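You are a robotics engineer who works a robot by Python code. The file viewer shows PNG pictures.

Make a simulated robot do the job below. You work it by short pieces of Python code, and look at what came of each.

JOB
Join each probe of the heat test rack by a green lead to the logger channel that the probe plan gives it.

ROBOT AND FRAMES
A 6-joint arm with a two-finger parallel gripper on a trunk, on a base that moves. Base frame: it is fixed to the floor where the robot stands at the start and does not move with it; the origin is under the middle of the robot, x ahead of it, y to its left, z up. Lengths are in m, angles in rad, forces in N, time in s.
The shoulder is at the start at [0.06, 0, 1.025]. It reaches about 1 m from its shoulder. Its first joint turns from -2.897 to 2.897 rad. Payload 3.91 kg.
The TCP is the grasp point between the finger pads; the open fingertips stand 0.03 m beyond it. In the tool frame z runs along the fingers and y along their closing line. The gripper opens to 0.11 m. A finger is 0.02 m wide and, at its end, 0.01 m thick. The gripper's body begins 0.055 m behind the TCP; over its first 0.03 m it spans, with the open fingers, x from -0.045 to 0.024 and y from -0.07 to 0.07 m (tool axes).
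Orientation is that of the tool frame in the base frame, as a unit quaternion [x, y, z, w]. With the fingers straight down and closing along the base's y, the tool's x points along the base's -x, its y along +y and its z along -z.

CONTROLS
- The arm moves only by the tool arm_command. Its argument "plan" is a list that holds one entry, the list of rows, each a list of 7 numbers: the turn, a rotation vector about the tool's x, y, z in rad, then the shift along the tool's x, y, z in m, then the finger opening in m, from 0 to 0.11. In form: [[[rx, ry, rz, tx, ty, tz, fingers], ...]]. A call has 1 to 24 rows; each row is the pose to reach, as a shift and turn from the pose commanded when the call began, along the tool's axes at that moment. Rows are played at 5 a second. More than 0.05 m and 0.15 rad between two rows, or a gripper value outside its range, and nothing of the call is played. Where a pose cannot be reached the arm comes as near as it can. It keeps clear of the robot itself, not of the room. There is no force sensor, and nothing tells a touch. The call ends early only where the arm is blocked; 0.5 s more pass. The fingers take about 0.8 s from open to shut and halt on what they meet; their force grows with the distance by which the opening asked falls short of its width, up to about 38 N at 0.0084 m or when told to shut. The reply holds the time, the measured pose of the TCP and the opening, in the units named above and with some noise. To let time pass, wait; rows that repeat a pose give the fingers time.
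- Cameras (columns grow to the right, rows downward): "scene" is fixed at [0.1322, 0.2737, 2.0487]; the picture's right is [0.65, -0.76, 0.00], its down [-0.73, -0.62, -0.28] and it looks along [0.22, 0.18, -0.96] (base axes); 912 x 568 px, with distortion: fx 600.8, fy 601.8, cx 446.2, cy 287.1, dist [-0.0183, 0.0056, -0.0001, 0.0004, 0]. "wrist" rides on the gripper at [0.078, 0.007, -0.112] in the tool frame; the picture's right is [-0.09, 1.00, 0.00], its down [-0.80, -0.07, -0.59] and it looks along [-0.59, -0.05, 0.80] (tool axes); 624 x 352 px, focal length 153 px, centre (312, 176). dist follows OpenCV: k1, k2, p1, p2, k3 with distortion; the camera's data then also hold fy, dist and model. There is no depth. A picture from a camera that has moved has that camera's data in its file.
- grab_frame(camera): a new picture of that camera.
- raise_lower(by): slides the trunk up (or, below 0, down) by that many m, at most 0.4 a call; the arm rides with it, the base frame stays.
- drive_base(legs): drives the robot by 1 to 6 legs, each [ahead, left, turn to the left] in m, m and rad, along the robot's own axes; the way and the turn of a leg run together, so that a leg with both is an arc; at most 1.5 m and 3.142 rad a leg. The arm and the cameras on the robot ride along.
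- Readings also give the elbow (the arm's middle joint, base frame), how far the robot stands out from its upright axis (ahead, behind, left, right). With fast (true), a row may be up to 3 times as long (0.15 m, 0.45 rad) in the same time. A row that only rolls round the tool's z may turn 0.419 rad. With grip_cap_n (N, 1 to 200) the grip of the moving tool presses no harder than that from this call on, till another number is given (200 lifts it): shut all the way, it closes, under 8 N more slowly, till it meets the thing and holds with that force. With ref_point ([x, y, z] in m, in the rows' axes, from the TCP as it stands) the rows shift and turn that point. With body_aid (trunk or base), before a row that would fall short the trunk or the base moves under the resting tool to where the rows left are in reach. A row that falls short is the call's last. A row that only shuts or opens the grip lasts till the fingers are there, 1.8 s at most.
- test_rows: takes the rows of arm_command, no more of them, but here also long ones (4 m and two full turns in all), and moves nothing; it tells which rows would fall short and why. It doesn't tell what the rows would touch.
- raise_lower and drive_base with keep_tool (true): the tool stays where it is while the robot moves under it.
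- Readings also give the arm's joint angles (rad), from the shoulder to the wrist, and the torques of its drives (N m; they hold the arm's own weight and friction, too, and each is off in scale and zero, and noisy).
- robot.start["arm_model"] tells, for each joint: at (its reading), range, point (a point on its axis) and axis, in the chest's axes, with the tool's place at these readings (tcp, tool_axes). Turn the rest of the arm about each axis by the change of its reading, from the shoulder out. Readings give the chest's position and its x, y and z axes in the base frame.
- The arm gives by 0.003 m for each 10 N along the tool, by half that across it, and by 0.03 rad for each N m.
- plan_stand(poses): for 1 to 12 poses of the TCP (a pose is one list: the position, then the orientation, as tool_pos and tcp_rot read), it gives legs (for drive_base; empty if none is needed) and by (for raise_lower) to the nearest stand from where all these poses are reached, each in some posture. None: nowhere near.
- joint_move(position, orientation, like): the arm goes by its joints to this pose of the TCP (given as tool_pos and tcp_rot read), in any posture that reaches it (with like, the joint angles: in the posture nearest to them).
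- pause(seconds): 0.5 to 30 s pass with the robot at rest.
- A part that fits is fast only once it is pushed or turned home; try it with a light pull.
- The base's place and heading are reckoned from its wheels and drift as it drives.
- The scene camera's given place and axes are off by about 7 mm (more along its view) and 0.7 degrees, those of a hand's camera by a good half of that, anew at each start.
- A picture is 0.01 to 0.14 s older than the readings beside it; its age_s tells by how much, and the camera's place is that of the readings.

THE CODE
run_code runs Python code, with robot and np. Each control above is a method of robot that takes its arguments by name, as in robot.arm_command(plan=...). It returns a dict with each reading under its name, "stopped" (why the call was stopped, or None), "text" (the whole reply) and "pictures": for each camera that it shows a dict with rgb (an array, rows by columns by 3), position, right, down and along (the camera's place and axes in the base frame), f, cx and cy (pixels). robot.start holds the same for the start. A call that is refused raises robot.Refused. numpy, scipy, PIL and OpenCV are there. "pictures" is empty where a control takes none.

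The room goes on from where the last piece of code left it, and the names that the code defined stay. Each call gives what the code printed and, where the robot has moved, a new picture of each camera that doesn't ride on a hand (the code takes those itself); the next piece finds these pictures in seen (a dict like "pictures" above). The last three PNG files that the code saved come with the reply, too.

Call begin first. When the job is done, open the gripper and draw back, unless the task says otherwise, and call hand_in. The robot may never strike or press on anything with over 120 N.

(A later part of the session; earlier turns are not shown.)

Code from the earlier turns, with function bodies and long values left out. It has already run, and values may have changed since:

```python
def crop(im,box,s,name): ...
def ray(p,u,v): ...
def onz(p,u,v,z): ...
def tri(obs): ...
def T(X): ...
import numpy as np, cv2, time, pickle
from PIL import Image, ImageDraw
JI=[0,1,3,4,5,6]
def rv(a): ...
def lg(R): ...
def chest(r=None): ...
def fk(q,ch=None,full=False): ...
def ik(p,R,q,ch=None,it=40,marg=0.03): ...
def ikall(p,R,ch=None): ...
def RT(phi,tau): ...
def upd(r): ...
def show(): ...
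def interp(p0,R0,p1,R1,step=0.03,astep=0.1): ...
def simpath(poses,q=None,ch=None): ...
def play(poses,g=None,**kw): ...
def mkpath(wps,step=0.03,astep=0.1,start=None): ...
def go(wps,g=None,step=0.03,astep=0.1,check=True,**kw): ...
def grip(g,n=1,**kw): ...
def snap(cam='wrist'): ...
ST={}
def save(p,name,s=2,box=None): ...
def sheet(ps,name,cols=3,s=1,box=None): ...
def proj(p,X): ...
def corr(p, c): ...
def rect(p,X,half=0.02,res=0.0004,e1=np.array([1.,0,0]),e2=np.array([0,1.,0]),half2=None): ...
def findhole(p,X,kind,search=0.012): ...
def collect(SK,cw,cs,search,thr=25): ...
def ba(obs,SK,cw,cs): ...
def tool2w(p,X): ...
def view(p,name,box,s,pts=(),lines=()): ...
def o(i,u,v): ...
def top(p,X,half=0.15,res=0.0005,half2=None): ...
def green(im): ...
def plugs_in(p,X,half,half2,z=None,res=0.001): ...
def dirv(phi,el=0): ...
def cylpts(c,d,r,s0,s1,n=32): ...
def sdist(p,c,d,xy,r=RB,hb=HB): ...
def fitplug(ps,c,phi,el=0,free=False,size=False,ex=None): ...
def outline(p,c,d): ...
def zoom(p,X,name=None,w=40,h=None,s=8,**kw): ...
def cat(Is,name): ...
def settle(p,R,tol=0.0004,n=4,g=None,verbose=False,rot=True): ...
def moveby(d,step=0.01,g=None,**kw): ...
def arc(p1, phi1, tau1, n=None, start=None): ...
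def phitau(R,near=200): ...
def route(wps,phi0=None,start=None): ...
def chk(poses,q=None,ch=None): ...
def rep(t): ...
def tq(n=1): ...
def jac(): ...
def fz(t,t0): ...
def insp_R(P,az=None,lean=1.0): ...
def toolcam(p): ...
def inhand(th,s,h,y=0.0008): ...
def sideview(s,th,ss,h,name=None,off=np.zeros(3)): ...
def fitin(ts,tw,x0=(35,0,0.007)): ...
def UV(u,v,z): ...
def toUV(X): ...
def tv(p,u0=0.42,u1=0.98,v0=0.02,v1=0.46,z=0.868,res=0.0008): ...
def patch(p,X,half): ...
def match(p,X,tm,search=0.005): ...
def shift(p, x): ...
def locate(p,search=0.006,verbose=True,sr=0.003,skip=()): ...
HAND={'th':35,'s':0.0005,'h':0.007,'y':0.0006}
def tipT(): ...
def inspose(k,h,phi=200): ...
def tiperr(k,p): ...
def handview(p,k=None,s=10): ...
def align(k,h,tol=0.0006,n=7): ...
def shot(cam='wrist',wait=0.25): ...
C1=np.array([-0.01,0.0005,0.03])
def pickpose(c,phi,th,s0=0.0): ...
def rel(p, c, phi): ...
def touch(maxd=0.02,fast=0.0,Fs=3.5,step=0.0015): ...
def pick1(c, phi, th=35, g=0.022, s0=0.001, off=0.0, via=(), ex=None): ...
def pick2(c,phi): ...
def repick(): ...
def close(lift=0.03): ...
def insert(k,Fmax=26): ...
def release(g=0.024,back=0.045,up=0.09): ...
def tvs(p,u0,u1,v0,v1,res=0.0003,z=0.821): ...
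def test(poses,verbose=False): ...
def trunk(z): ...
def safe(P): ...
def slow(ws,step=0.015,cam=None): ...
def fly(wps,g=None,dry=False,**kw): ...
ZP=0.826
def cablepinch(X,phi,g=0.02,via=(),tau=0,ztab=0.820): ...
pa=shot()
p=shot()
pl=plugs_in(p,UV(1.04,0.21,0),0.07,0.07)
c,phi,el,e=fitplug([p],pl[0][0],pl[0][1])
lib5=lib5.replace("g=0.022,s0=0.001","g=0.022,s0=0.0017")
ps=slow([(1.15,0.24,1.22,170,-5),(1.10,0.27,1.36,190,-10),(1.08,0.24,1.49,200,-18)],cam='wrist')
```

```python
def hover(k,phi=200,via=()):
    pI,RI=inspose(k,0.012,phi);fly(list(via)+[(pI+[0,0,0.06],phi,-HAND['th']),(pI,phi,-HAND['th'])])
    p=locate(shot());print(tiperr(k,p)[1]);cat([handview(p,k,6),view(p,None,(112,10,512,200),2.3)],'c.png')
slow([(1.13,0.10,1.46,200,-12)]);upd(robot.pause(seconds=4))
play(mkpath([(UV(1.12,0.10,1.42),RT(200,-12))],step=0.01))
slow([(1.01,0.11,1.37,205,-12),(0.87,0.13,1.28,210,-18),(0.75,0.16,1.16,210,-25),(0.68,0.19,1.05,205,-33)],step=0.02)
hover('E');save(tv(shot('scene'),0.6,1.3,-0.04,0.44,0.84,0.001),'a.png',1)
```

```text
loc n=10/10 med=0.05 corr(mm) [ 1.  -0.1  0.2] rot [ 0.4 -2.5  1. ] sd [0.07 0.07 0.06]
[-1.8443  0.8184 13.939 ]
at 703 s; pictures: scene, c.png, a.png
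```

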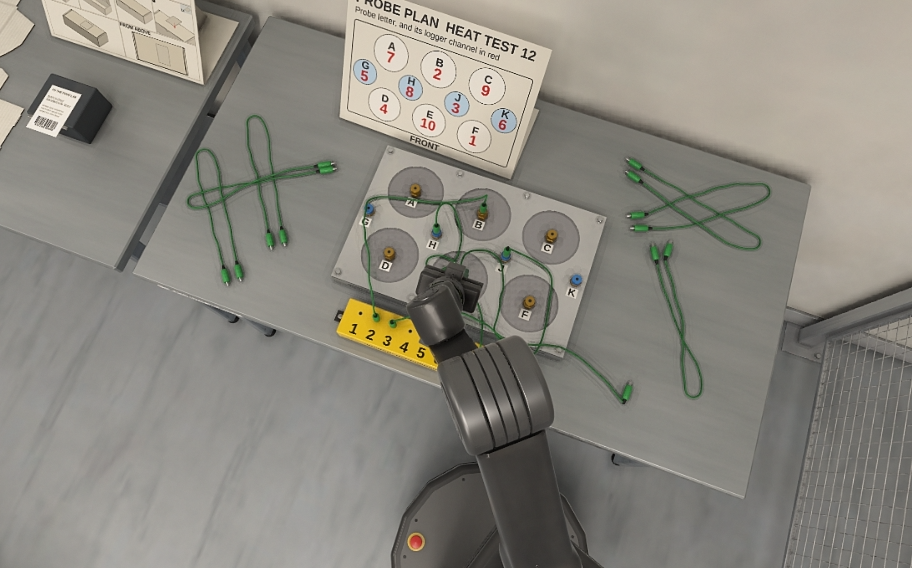

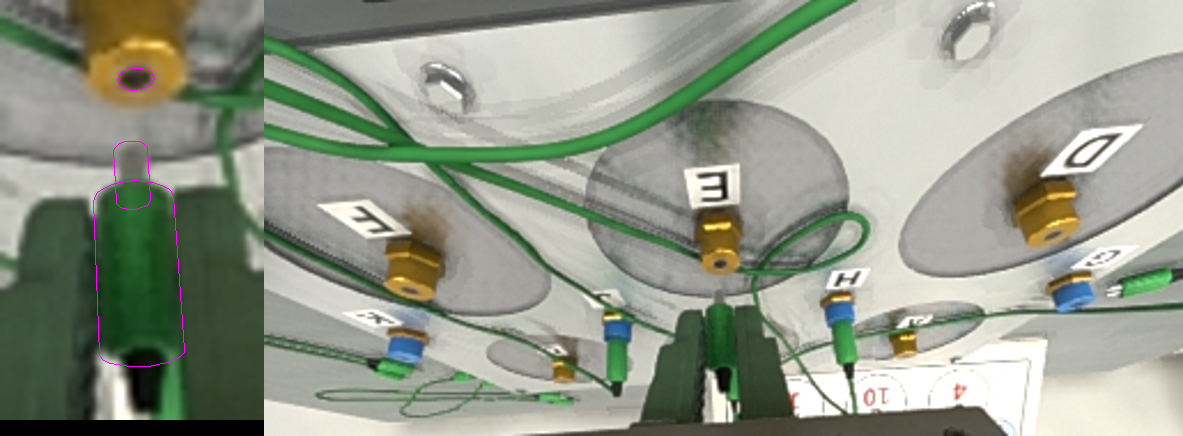

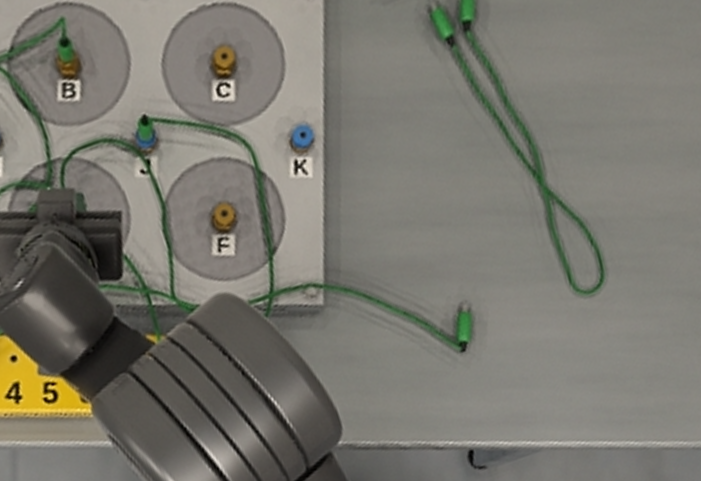

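```python
insert('E');release()
fly([(UV(0.78,0.18,1.10),200,-15)]);s=shot('scene');pl=plugs_in(s,UV(1.08,0.13,0),0.07,0.07);print(pl)
c,phi,_,e=fitplug([s],pl[0][0],pl[0][1]);print(toUV(c),phi)
for th in (37,45):
  for z in (1.12,1.0,0.9,0.8):
    ch=(np.array([0,0,z]),chest()[1]);print(th,z,[q[JI].round(2) for q in ikall(*pickpose(c,phi,th),ch)])
```

```text
loc n=10/10 med=0.05 corr(mm) [ 1.  -0.1  0.2] rot [ 0.3 -2.3  1. ] sd [0.07 0.07 0.06]
  align [-1.8  0.8 13.9]
  align [ 1.5 -0.6  3. ]
  align [ 0.7 -0.1  3.3]
  align [-0.1  0.2  3.6]
  push [(0.5, 0.0, 1.6, -0.5), (-0.0, 0.3, -0.9, 1.0), (-0.2, 0.4, -2.0, 2.2), (-0.1, 0.4, -2.8, 4.8), (-0.1, 0.3, -4.0, 7.8), (-0.1, 0.3, -5.0, 10.6), (-0.1, 0.3, -5.8, 12.6), (-0.1, 0.3, -8.5, 9.8), (-0.1, 0.3, -9.8, 12.3), (-0.1, 0.4, -9.9, 17.2)]
  pull [4.8, -1.5, -5.0] tip [-0.1  0.2 -9.9]
[(array([0.4703, 0.0692, 0.826 ]), np.float64(15.892937918924591), np.float64(375.0))]
[1.0736 0.1153 0.826 ] 15.88654170731537
37 1.12 [array([ 0.17,  1.27,  2.14,  2.75,  1.17, -0.12])]
37 1.0 [array([0.16, 0.81, 2.24, 2.67, 0.84, 0.06])]
37 0.9 [array([0.1 , 0.37, 2.16, 2.3 , 0.41, 0.57])]
37 0.8 []
45 1.12 [array([ 0.14,  1.16,  2.12,  2.77,  0.91, -0.07])]
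45 1.0 [array([0.12, 0.7 , 2.17, 2.59, 0.55, 0.2 ])]
45 0.9 [array([-0.14,  0.31,  2.04,  1.43,  0.1 ,  1.62]), array([-0.34,  0.34,  2.17,  0.28, -0.16,  2.91])]
45 0.8 [array([-0.34,  0.08,  2.14, -0.3 ,  0.15, -2.8 ]), array([-0.06,  0.1 ,  2.25, -1.71, -0.15, -1.58])]
at 725 s; pictures: scene, c.png, b.png
```

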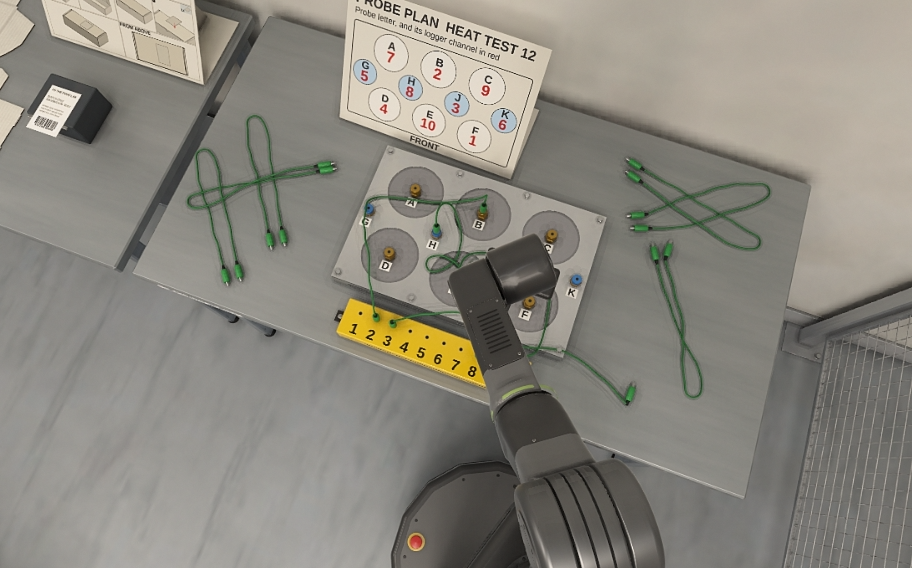

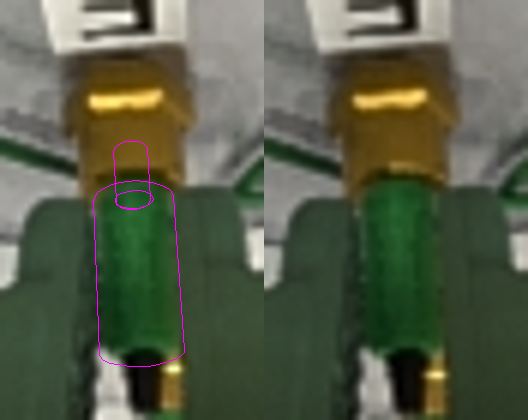

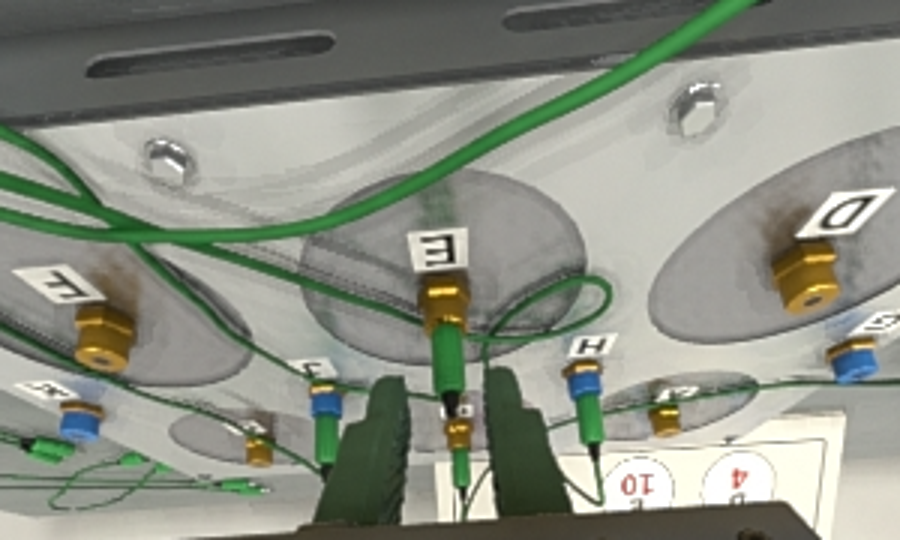

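```python
fly([(UV(1.0,0.17,1.05),150,0)]);trunk(0.97)
pick1(c,phi,th=37,via=[(UV(1.06,0.15,0.98),80,25),(UV(1.07,0.12,0.93),40,45)])
```

```text
trunk 0.9706 q [-0.482  0.394  1.395  0.005  1.353  0.998]
  seen [0.472  0.0707 0.826 ] 16.4 rms 0.1 moved [1.4 1.4 0. ]
  touch [0.3, 0.2, -0.5, -0.3, 0.7, 2.7, 7.2] c1z 0.8204
  at touch: along,side,up [ 2.4 -0.1  7.8] dphi 0.5 rms 0.12
at 748 s; pictures: scene, a.png
```

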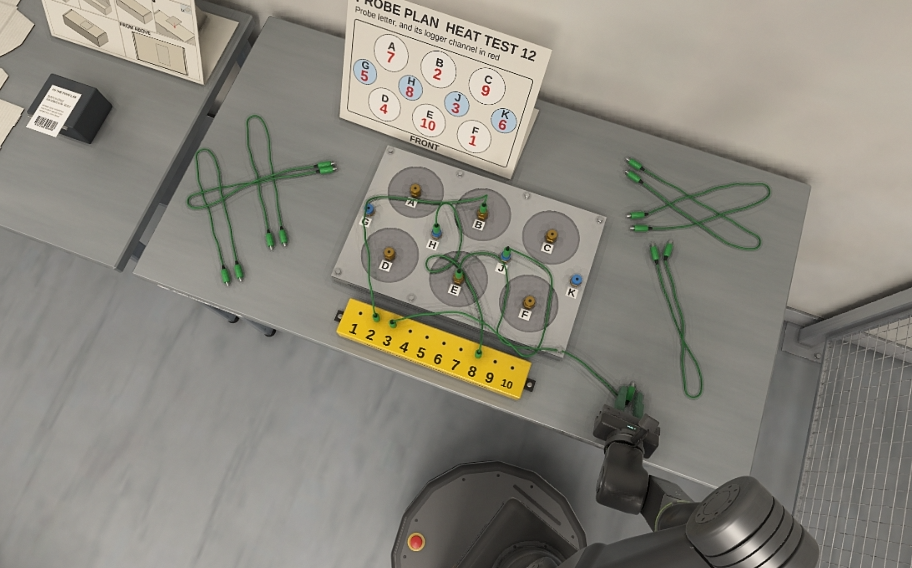

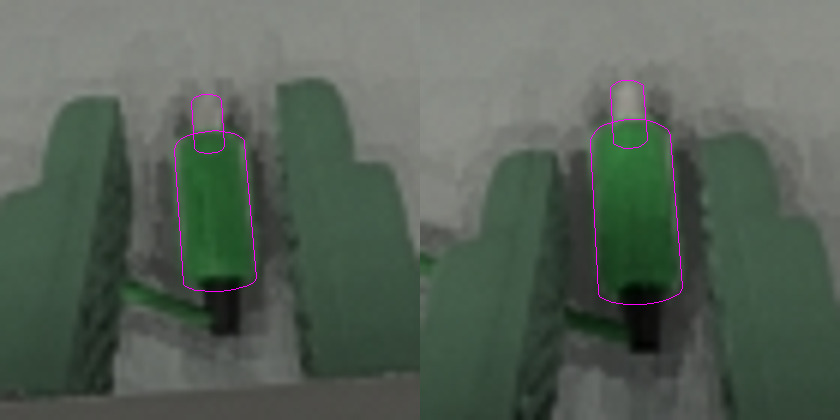

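```python
close()
fly([(UV(1.05,0.14,0.95),40,40),(UV(0.98,0.16,1.06),100,10),(UV(0.97,0.15,1.06),190,-10)]);pa=shot()
fly([(UV(0.97,0.11,0.97),200,-15)]);trunk(0.90)
hover(10);save(pa,'a.png',3,(162,20,462,200))
```

```text
width 0.0121 0.0121 {'th': np.float64(36.94439123864017), 's': np.float64(0.0023894863488100582), 'h': 0.0078, 'y': 0.0005}
trunk 0.9008 q [-0.618  0.175  1.744 -0.087  0.976  0.314]
  loc n=13/13 med=0.05 corr(mm) [-0.8 -0.2 -1. ] rot [-1.2 -0.5  0. ] sd [0.13 0.1  0.14]
[0.0135 0.0907 9.7389]
at 766 s; pictures: scene, b.png, c.png, a.png
```

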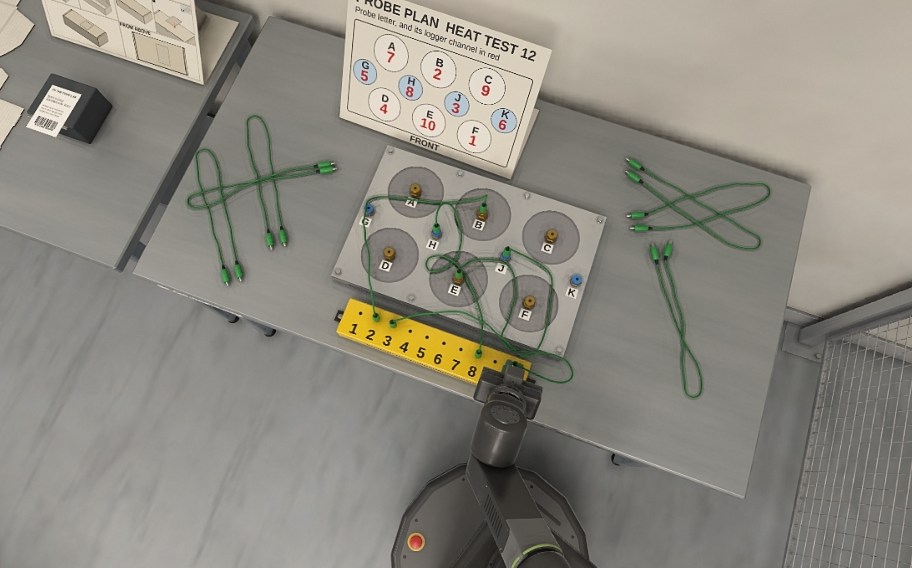

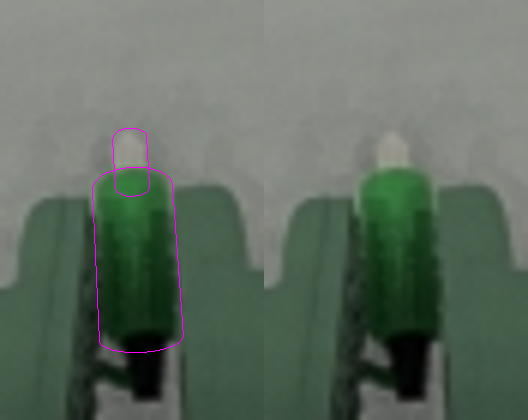

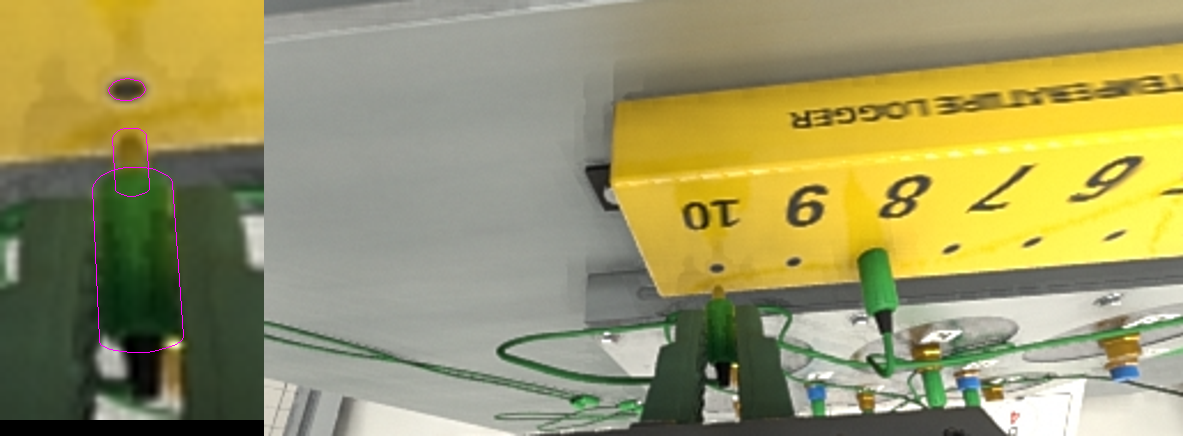

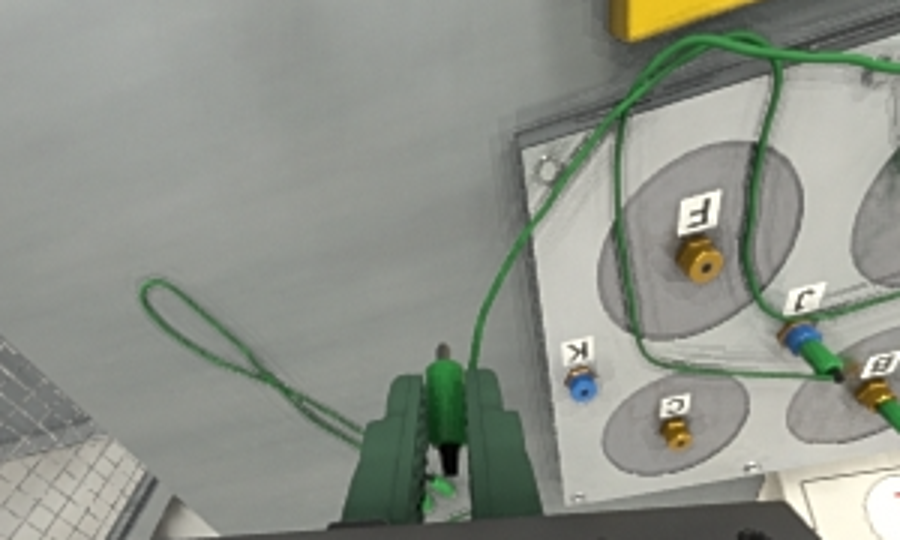

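```python
insert(10);release()
fly([(UV(0.86,0.14,1.08),200,-10)]);trunk(1.08)
fly([(UV(1.05,0.40,0.97),170,5)],g=0.11);p=shot()
a=fitplug([p],UV(1.044,0.423,ZP),49);b=fitplug([p],UV(1.069,0.44,ZP),19);print(toUV(a[0]),a[1:],toUV(b[0]),b[1:])
zoom(p,a[0],'a.png',60,40,6,lines=outline(p,a[0],dirv(a[1]))+outline(p,b[0],dirv(b[1])))
for f in (a,b):
  for z in (1.08,0.98):
    ch=(np.array([0,0,z]),chest()[1]);print(z,[q[JI].round(2) for q in ikall(*pickpose(f[0],f[1],37),ch)])
```

```text
loc n=13/13 med=0.05 corr(mm) [-0.9 -0.2 -1. ] rot [-1.3 -0.6 -0. ] sd [0.13 0.1  0.14]
  align [0.  0.1 9.8]
  align [1.1 0.2 3.1]
  align [-0.3 -0.1  3.7]
  push [(0.4, 0.2, 1.3, -0.3), (-0.2, -0.5, 0.2, 0.7), (-0.1, -0.2, -0.9, 4.2), (0.1, -0.0, -2.9, 7.7), (0.0, -0.1, -4.3, 8.6), (-0.0, -0.1, -4.9, 10.7), (-0.0, -0.2, -5.7, 13.3), (-0.0, -0.1, -9.2, 11.0), (-0.1, -0.3, -9.7, 16.5), (-0.1, -0.2, -9.7, 22.5)]
  pull [-1.7, -6.5] tip [-0.1 -0.3 -9.6]
trunk 1.0772 q [-0.833  0.407  1.67  -0.096  0.911  0.538]
[1.0444 0.4227 0.826 ] (np.float64(46.62947062801656), np.float64(0.0), 0.05341669874958888) [1.0697 0.4393 0.826 ] (np.float64(18.639184047811213), np.float64(0.0), 0.0587336115084698)
1.08 [array([-0.13,  1.17,  1.12,  1.49,  0.53,  1.2 ]), array([-0.17,  1.21,  1.41, -1.07, -0.58, -2.57])]
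0.98 [array([-0.15,  0.98,  1.17,  1.26,  0.54,  1.49]), array([-0.15,  1.02,  1.46, -1.3 , -0.54, -2.32])]
1.08 [array([-0.14,  1.17,  1.21,  2.38,  0.22,  0.64])]
0.98 [array([-0.28,  0.97,  1.23,  1.04,  0.04,  2.07])]
at 794 s; pictures: scene, c.png, b.png, a.png
```

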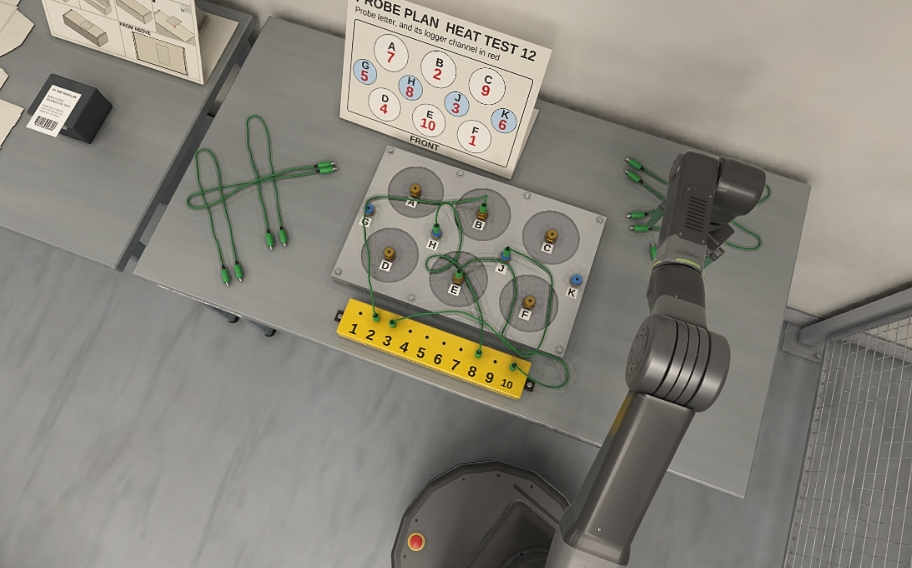

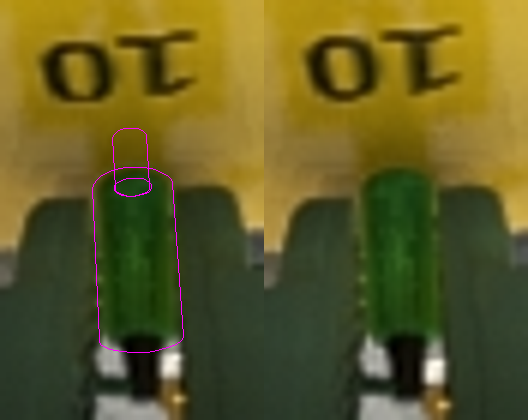

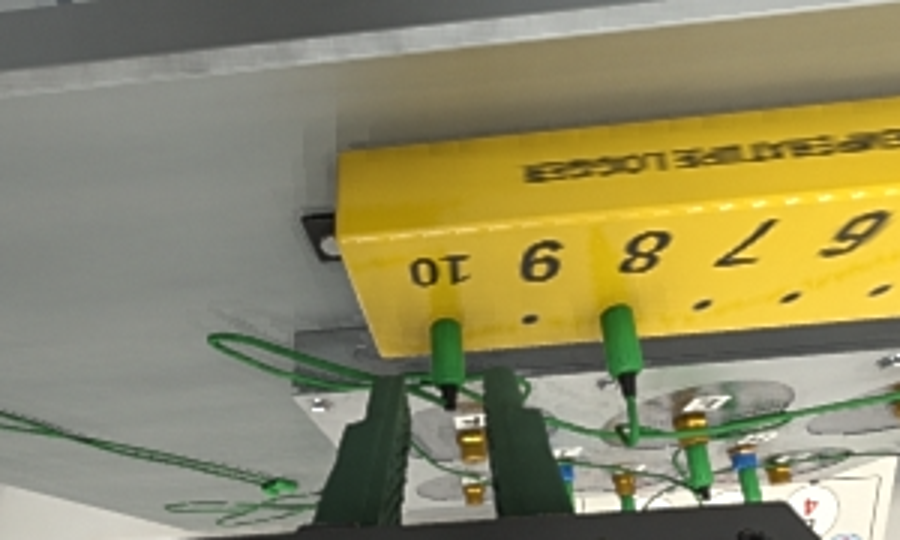

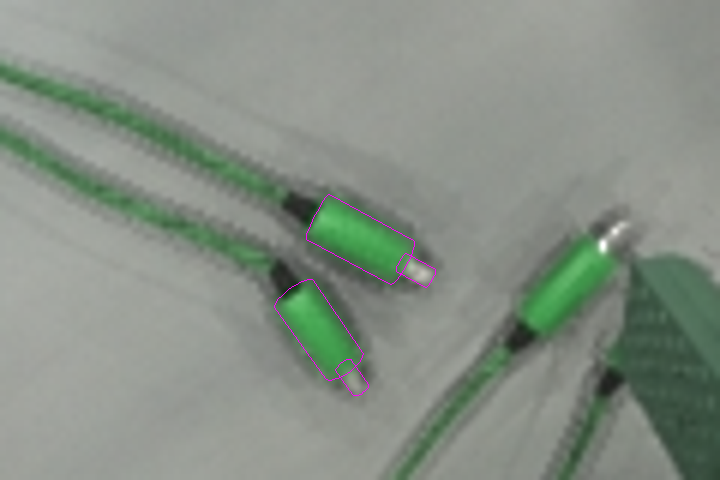

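```python
pick1(a[0],a[1],th=37,g=0.019,off=0.001,ex=(b[0],b[1]),via=[(UV(1.06,0.36,0.97),90,30)])
```

```text
seen [0.7511 0.2007 0.826 ] 46.9 rms 0.1 moved [0.4 1.5 0. ]
  touch [0.4, -0.3, 1.3, 3.3, -0.2, -0.1, 1.0, 6.0] c1z 0.8203
  at touch: along,side,up [ 0.4 -0.5  7.8] dphi 0.3 rms 0.15
at 810 s; pictures: scene, a.png
```

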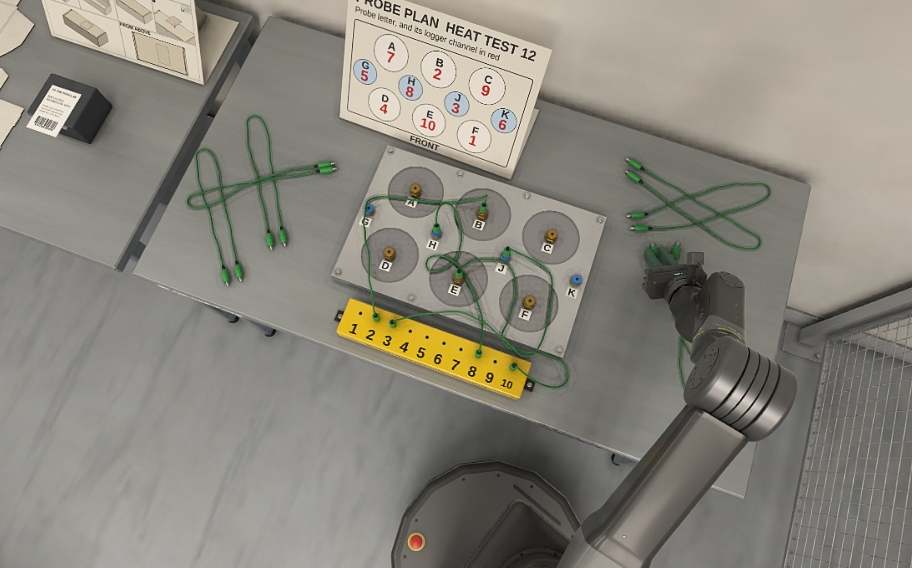

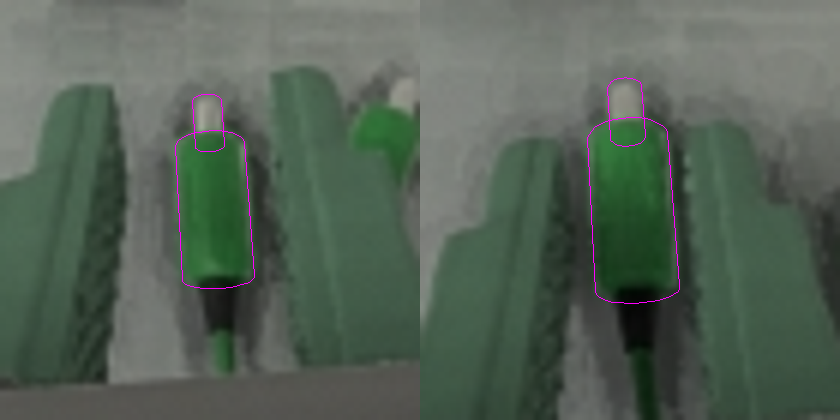

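```python
close()
fly([(UV(1.07,0.36,0.98),70,35),(UV(1.15,0.22,1.10),140,0)]);trunk(1.12)
ps=slow([(1.15,0.22,1.25,180,-5),(1.15,0.20,1.40,195,-10),(1.17,0.15,1.47,200,-14)],cam='scene');upd(robot.pause(seconds=4));ps.append(shot('scene'))
play(mkpath([(UV(1.16,0.15,1.42),RT(200,-12))],step=0.01))
slow([(1.05,0.16,1.37,205,-12),(0.92,0.20,1.28,210,-18),(0.83,0.27,1.16,210,-25),(0.81,0.33,1.05,205,-33)],step=0.02)
hover('C')
```

```text
width 0.0126 0.0126 {'th': np.float64(37.05080083398563), 's': np.float64(0.00039253840599017144), 'h': 0.0078, 'y': 0.0005}
trunk 1.1191 q [-0.185  0.639  1.328 -0.005  1.173  0.883]
  loc n=4/4 med=0.05 corr(mm) [ 0.5 -0.4  0.4] rot [-1.7 -1.3 -1.5] sd [0.1  0.07 0.14]
[-0.0762  2.3782 12.1466]
at 844 s; pictures: scene, b.png, c.png
```

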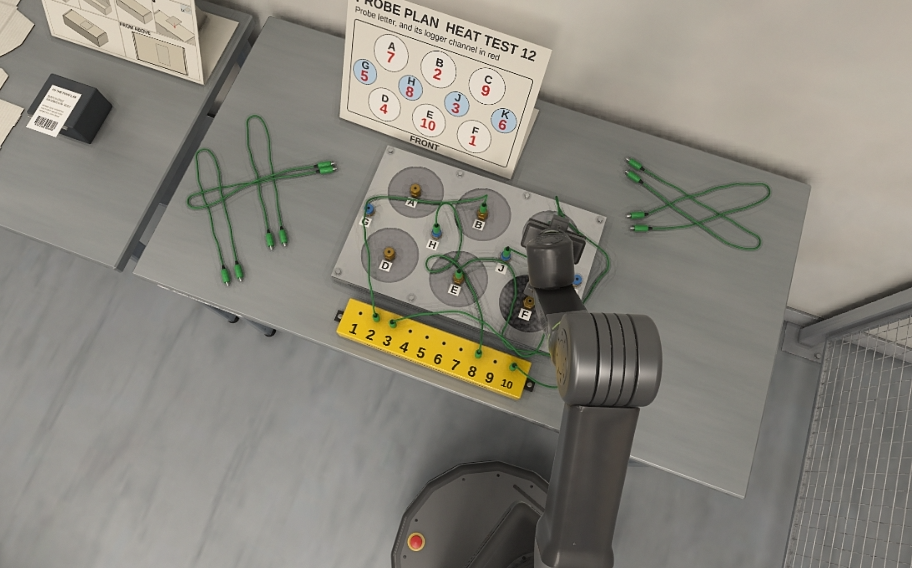

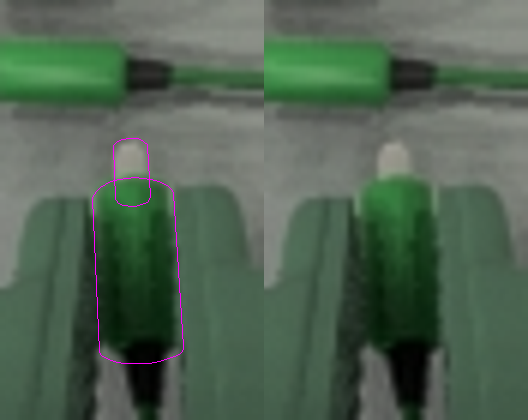

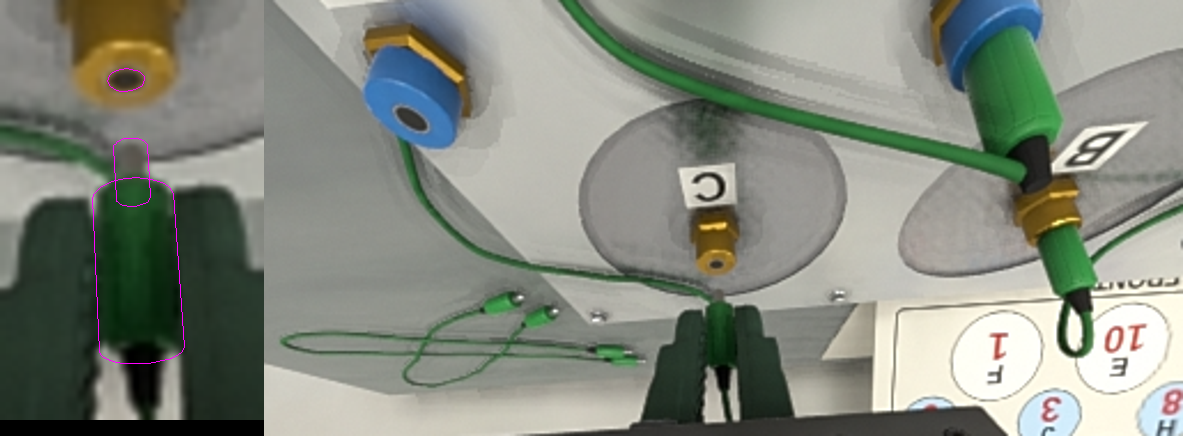

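```python
insert('C');release()
fly([(UV(0.74,0.24,1.12),200,-10)]);s=shot('scene');pl=plugs_in(s,UV(1.12,0.17,0),0.19,0.16);print([(toUV(a),b,c) for a,b,c in pl])
save(tv(s,0.7,1.36,-0.04,0.48,0.826,0.0008),'a.png',1)
```

```text
loc n=4/4 med=0.05 corr(mm) [ 0.5 -0.4  0.4] rot [-1.7 -1.5 -1.5] sd [0.1  0.07 0.14]
  align [-0.1  2.4 12.2]
  align [-0.3  0.3  4. ]
  push [(0.0, 0.0, 1.7, -0.7), (-0.0, -0.1, -0.3, 0.4), (-0.0, -0.1, -0.8, 3.2), (-0.0, -0.1, -2.6, 5.6), (-0.0, -0.1, -3.6, 7.7), (-0.0, -0.1, -4.3, 10.5), (-0.0, -0.1, -4.9, 13.4), (-0.0, -0.1, -7.0, 12.4), (-0.0, -0.0, -9.2, 11.2), (0.0, -0.0, -9.4, 16.4)]
  pull [5.7, 2.6, -0.0, -1.7, -4.1] tip [-0.1 -0.1 -9.3]
[]
at 867 s; pictures: scene, c.png, b.png, a.png
```

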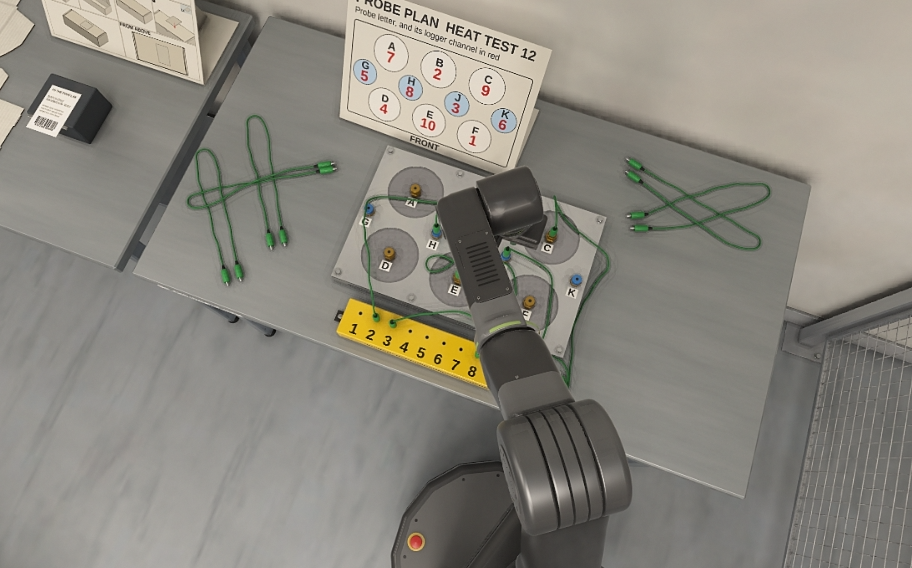

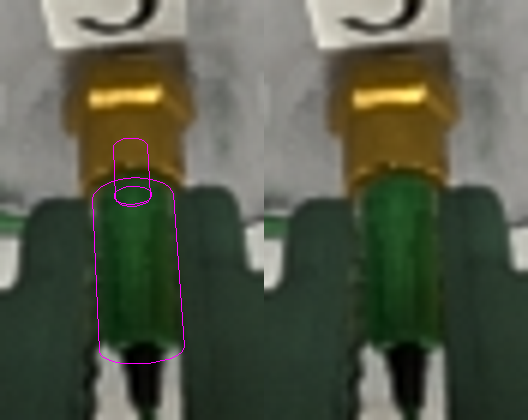

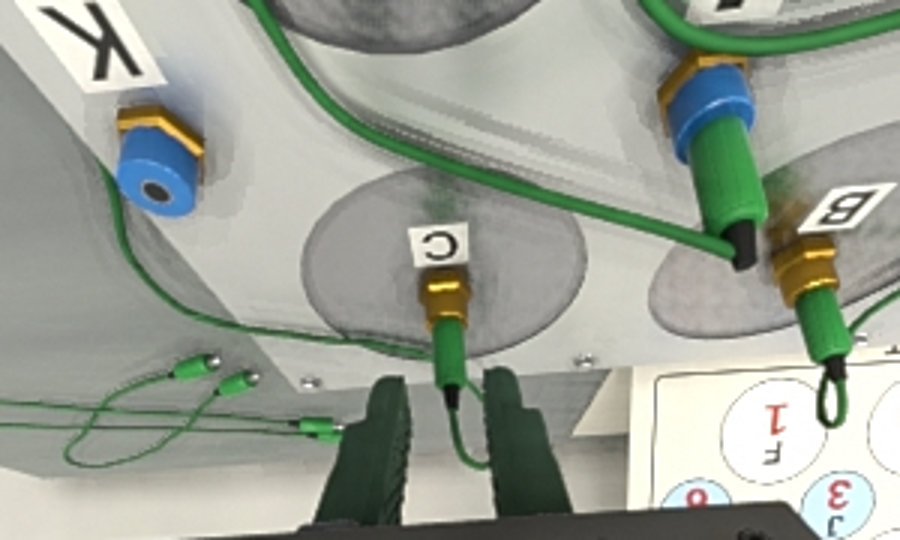

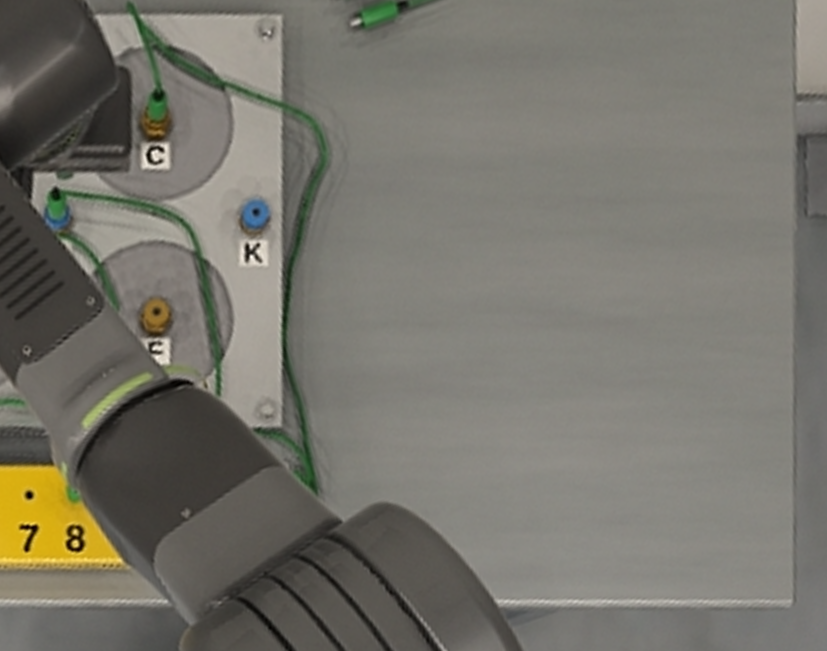

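```python
fly([(UV(0.96,0.16,1.06),200,5),(UV(0.98,0.13,0.98),200,15)],g=0.11);p=locate(shot());Q=[p]
fly([(UV(1.06,0.13,0.97),130,15)]);p=locate(shot());Q.append(p)
save(np.vstack([q['rgb'][:190,112:512] for q in Q]),'a.png',3.5)
```

```text
loc n=12/12 med=0.07 corr(mm) [ 0.3 -0.3 -0.7] rot [-0.4  1.4 -0.2] sd [0.28 0.25 0.74]
  loc n=2/2 med=0.04 corr(mm) [ 0.6 -0.9  0.3] rot [-0.4 -0.5  0.6] sd [0.82 0.82 1.24]
at 874 s; pictures: scene, a.png
```

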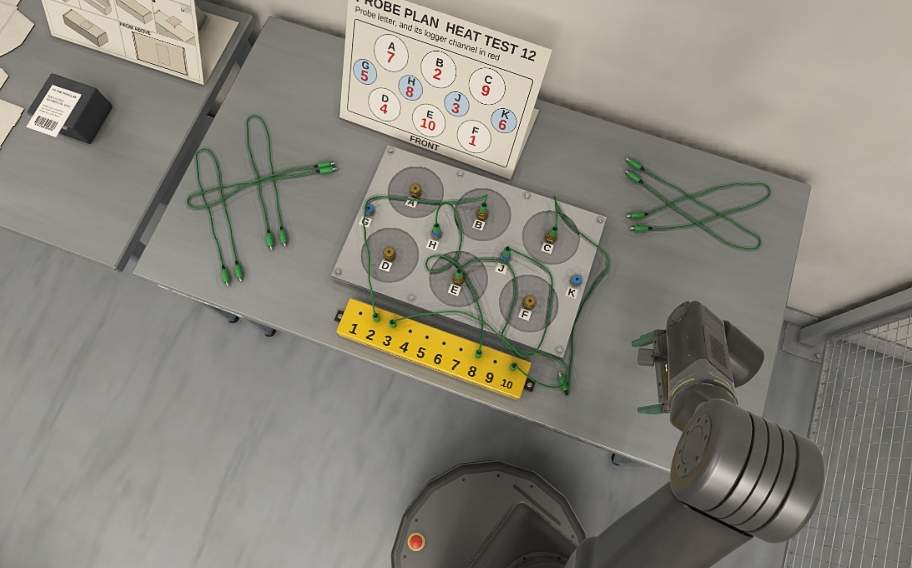

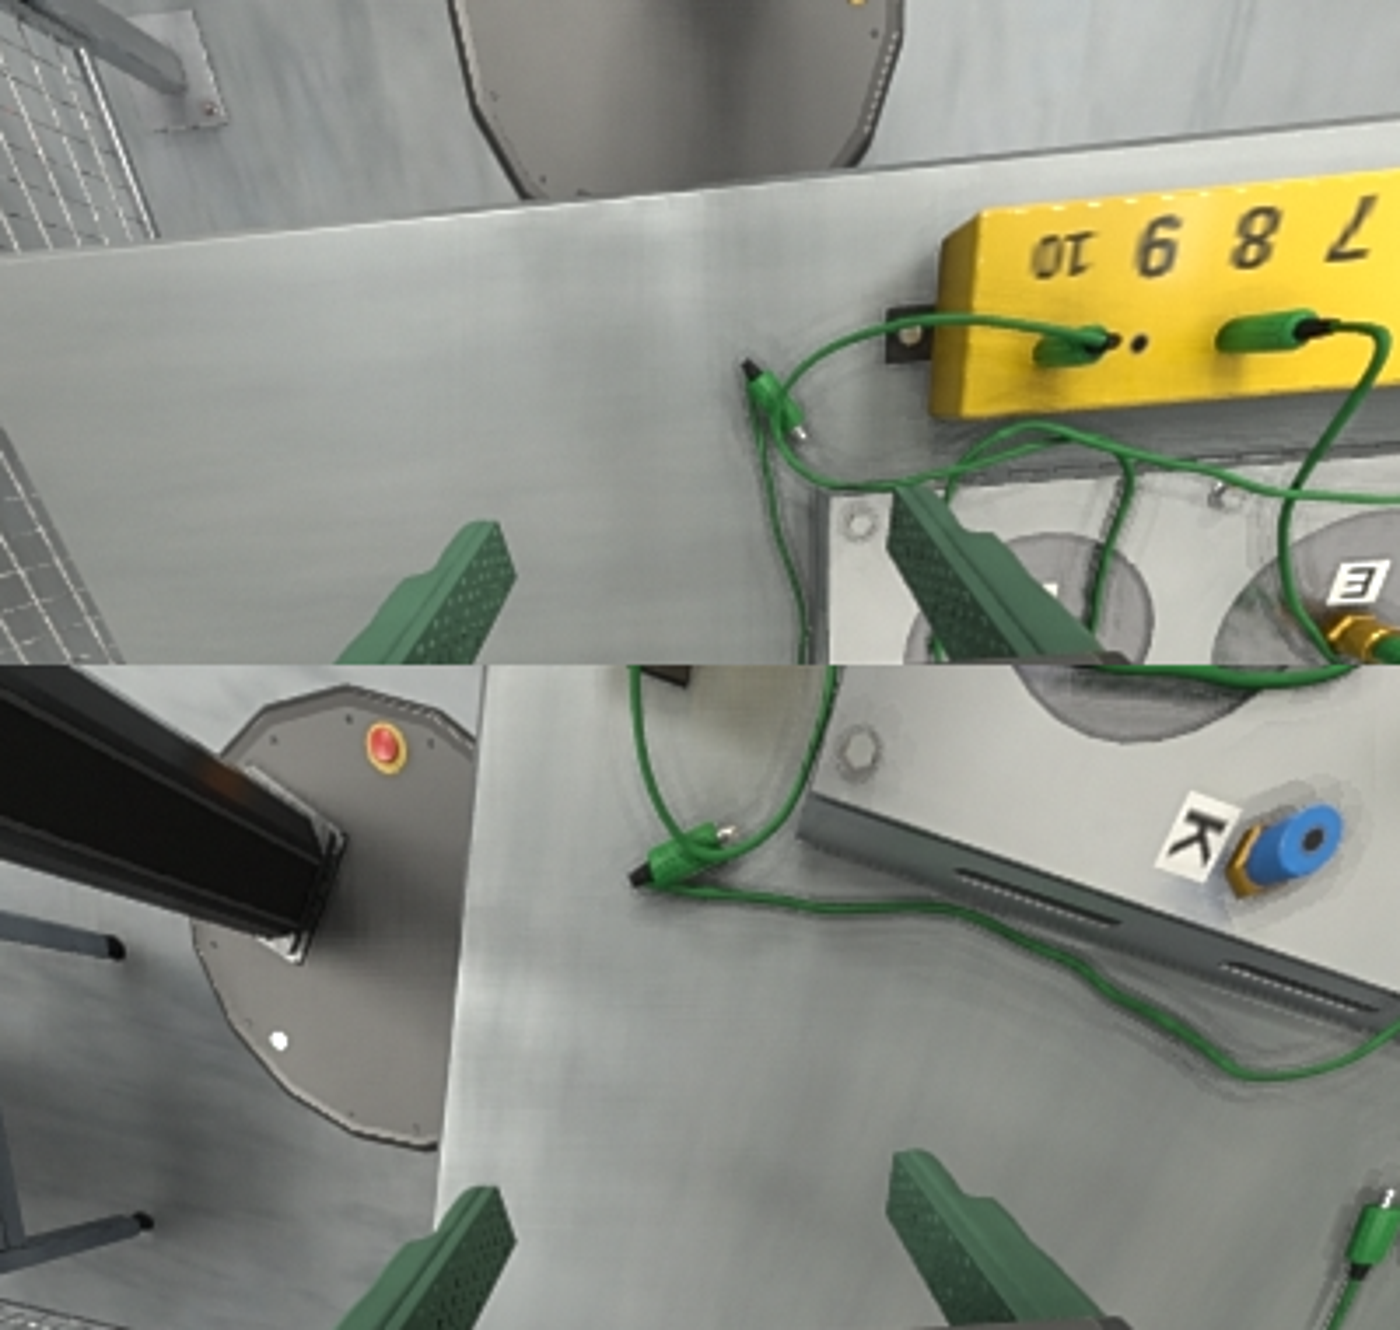

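```python
def o(i,u,v): return (Q[i],112+(u+.5)/3.5-.5,(v-665*i+.5)/3.5-.5)
for n,ob in [('relief',[o(0,746,361),o(1,633,882)]),('tip',[o(0,805,440),o(1,735,831)])]:
    X,e=tri(ob);print(n,toUV(X),e)
for z in (0.84,0.85,0.86,0.87,0.88): print(z,toUV(onz(*o(0,777,420),z)),toUV(onz(*o(1,722,859),z)))
c,phi,el,e=fitplug(Q,UV(0.938,0.103,ZP),55);print(toUV(c),phi,e)
im=Image.fromarray(np.hstack([tv(q,0.88,1.0,0.05,0.19,0.824,0.0002) for q in Q]));im.save('a.png')
```

```text
relief [0.9534 0.0695 0.8217] [0.00016787540225997576, 0.00016787540225989228]
tip [0.9264 0.1073 0.8266] [0.0004017506153871872, 0.0004017506153872679]
0.84 [0.9414 0.0968 0.84  ] [0.941  0.1054 0.84  ]
0.85 [0.9425 0.0964 0.85  ] [0.9439 0.1061 0.85  ]
0.86 [0.9437 0.0961 0.86  ] [0.9469 0.1068 0.86  ]
0.87 [0.9448 0.0958 0.87  ] [0.9499 0.1075 0.87  ]
0.88 [0.946  0.0955 0.88  ] [0.9528 0.1082 0.88  ]
[0.9401 0.0896 0.826 ] 56.70319739669931 0.22878876799108666
at 874 s; pictures: a.png
```

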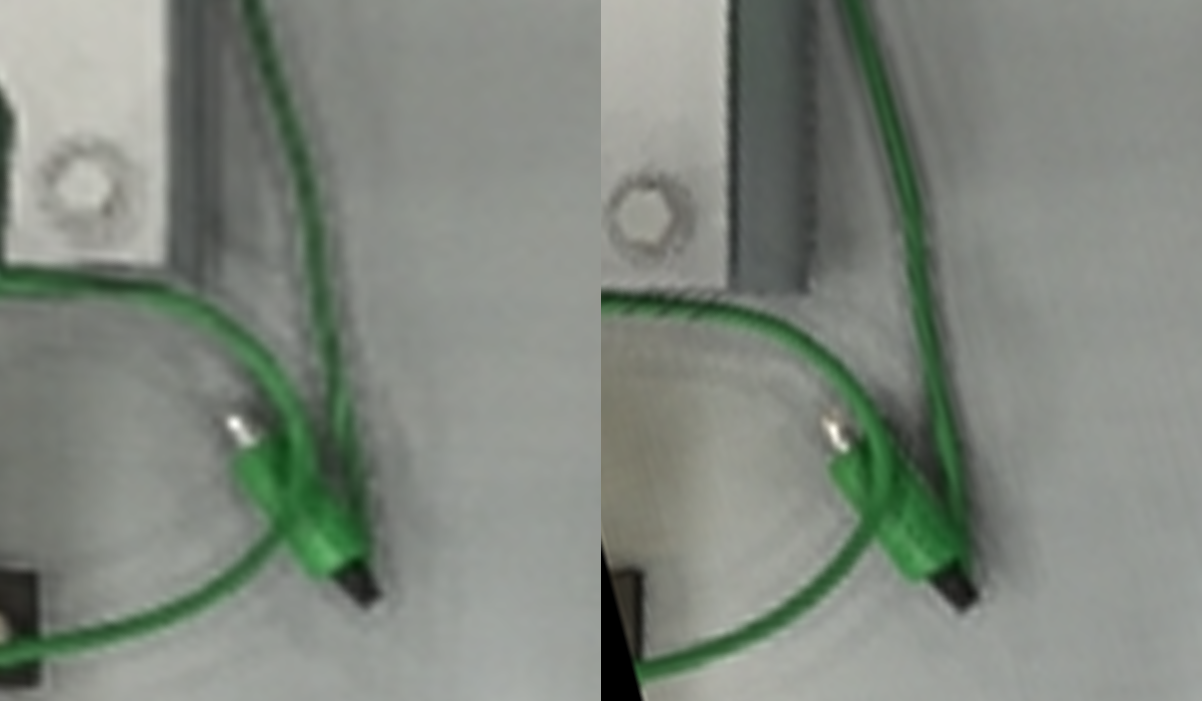

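```python
trunk(1.0)
pk,Rk=pickpose(np.array([c[0],c[1],0.8275]),phi,38,0.003);zt_=Rk[:,2]
fly([(UV(1.02,0.08,0.97),90,35),(pk-0.07*zt_+[0,0,0.02],phi,52),(pk-0.045*zt_,phi,52)],g=0.036);pa=shot()
go([(pk+[0,0,0.003],Rk)],step=0.008);touch(0.012);pb=shot()
grip(0.009,1);grip(0.009,2);print(ST['r']['width']);pc_=shot()
cat([view(q,None,(262,90,362,190),5) for q in (pa,pb,pc_)],'a.png')
```

```text
trunk 1.0013 q [-0.239  0.51   1.559  0.257  1.201  1.005]
  touch [0.4, 2.9, 6.5] c1z 0.8199
0.0133
at 892 s; pictures: scene, a.png
```

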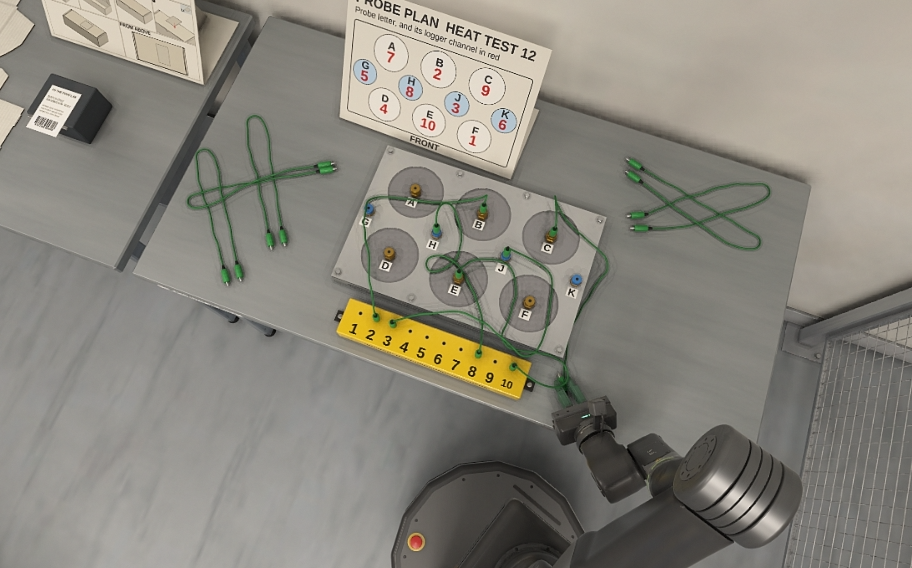

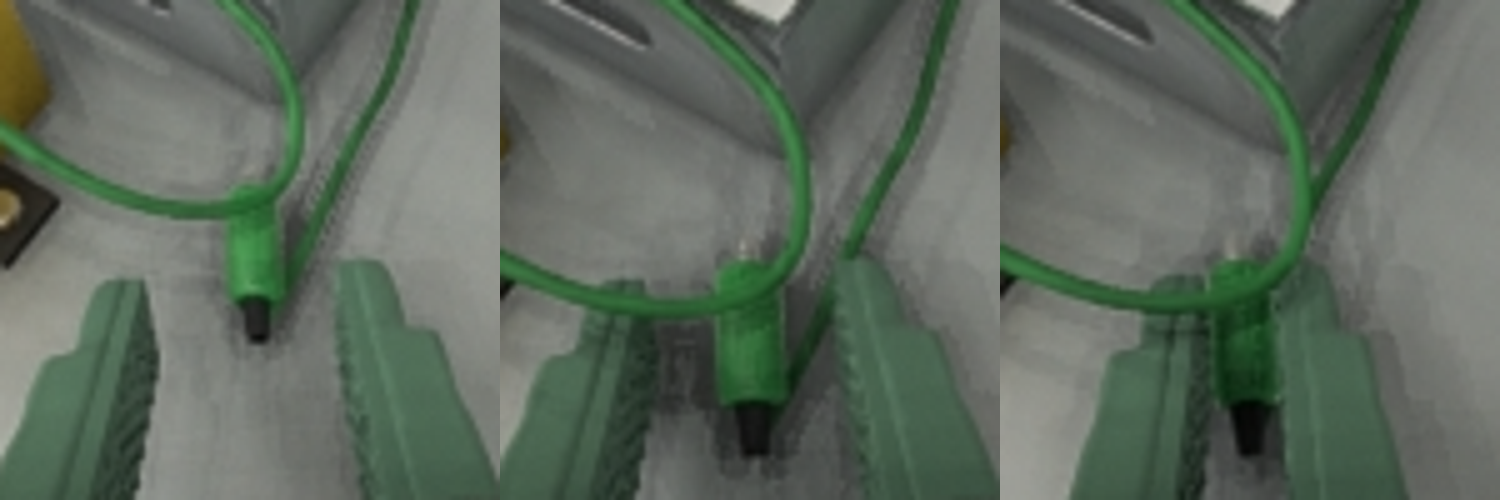

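```python
go([(ST['pc']-0.04*dirv(phi)+[0,0,0.006],None)],step=0.008);pa=shot()
pk,Rk=pickpose(UV(1.07,0.17,0.8275),135,37,0.0)
fly([(UV(1.04,0.09,0.88),75,53),(pk+[0,0,0.03],135,53),(pk+[0,0,0.012],135,53)]);pb=shot()
touch(0.02,fast=0.005);grip(0.024,4);upd(robot.pause(seconds=0.5))
ST.update(pk_th=37,pk_g=0.024,pk_s0=0.0015,pk_off=0,pk_ex=None);p=shot()
I=pick2(p['tp']+p['tR']@C1,135)
cat([view(q,None,(232,60,392,190),3.2) for q in (pa,pb,p)]+[I],'a.png')
```

```text
touch [0.2, 0.1, 0.1, 0.3, 2.5, 8.6] c1z 0.8195
  at touch: along,side,up [-0.2  5.4  7.8] dphi 3.9 rms 0.22
at 905 s; pictures: scene, a.png
```

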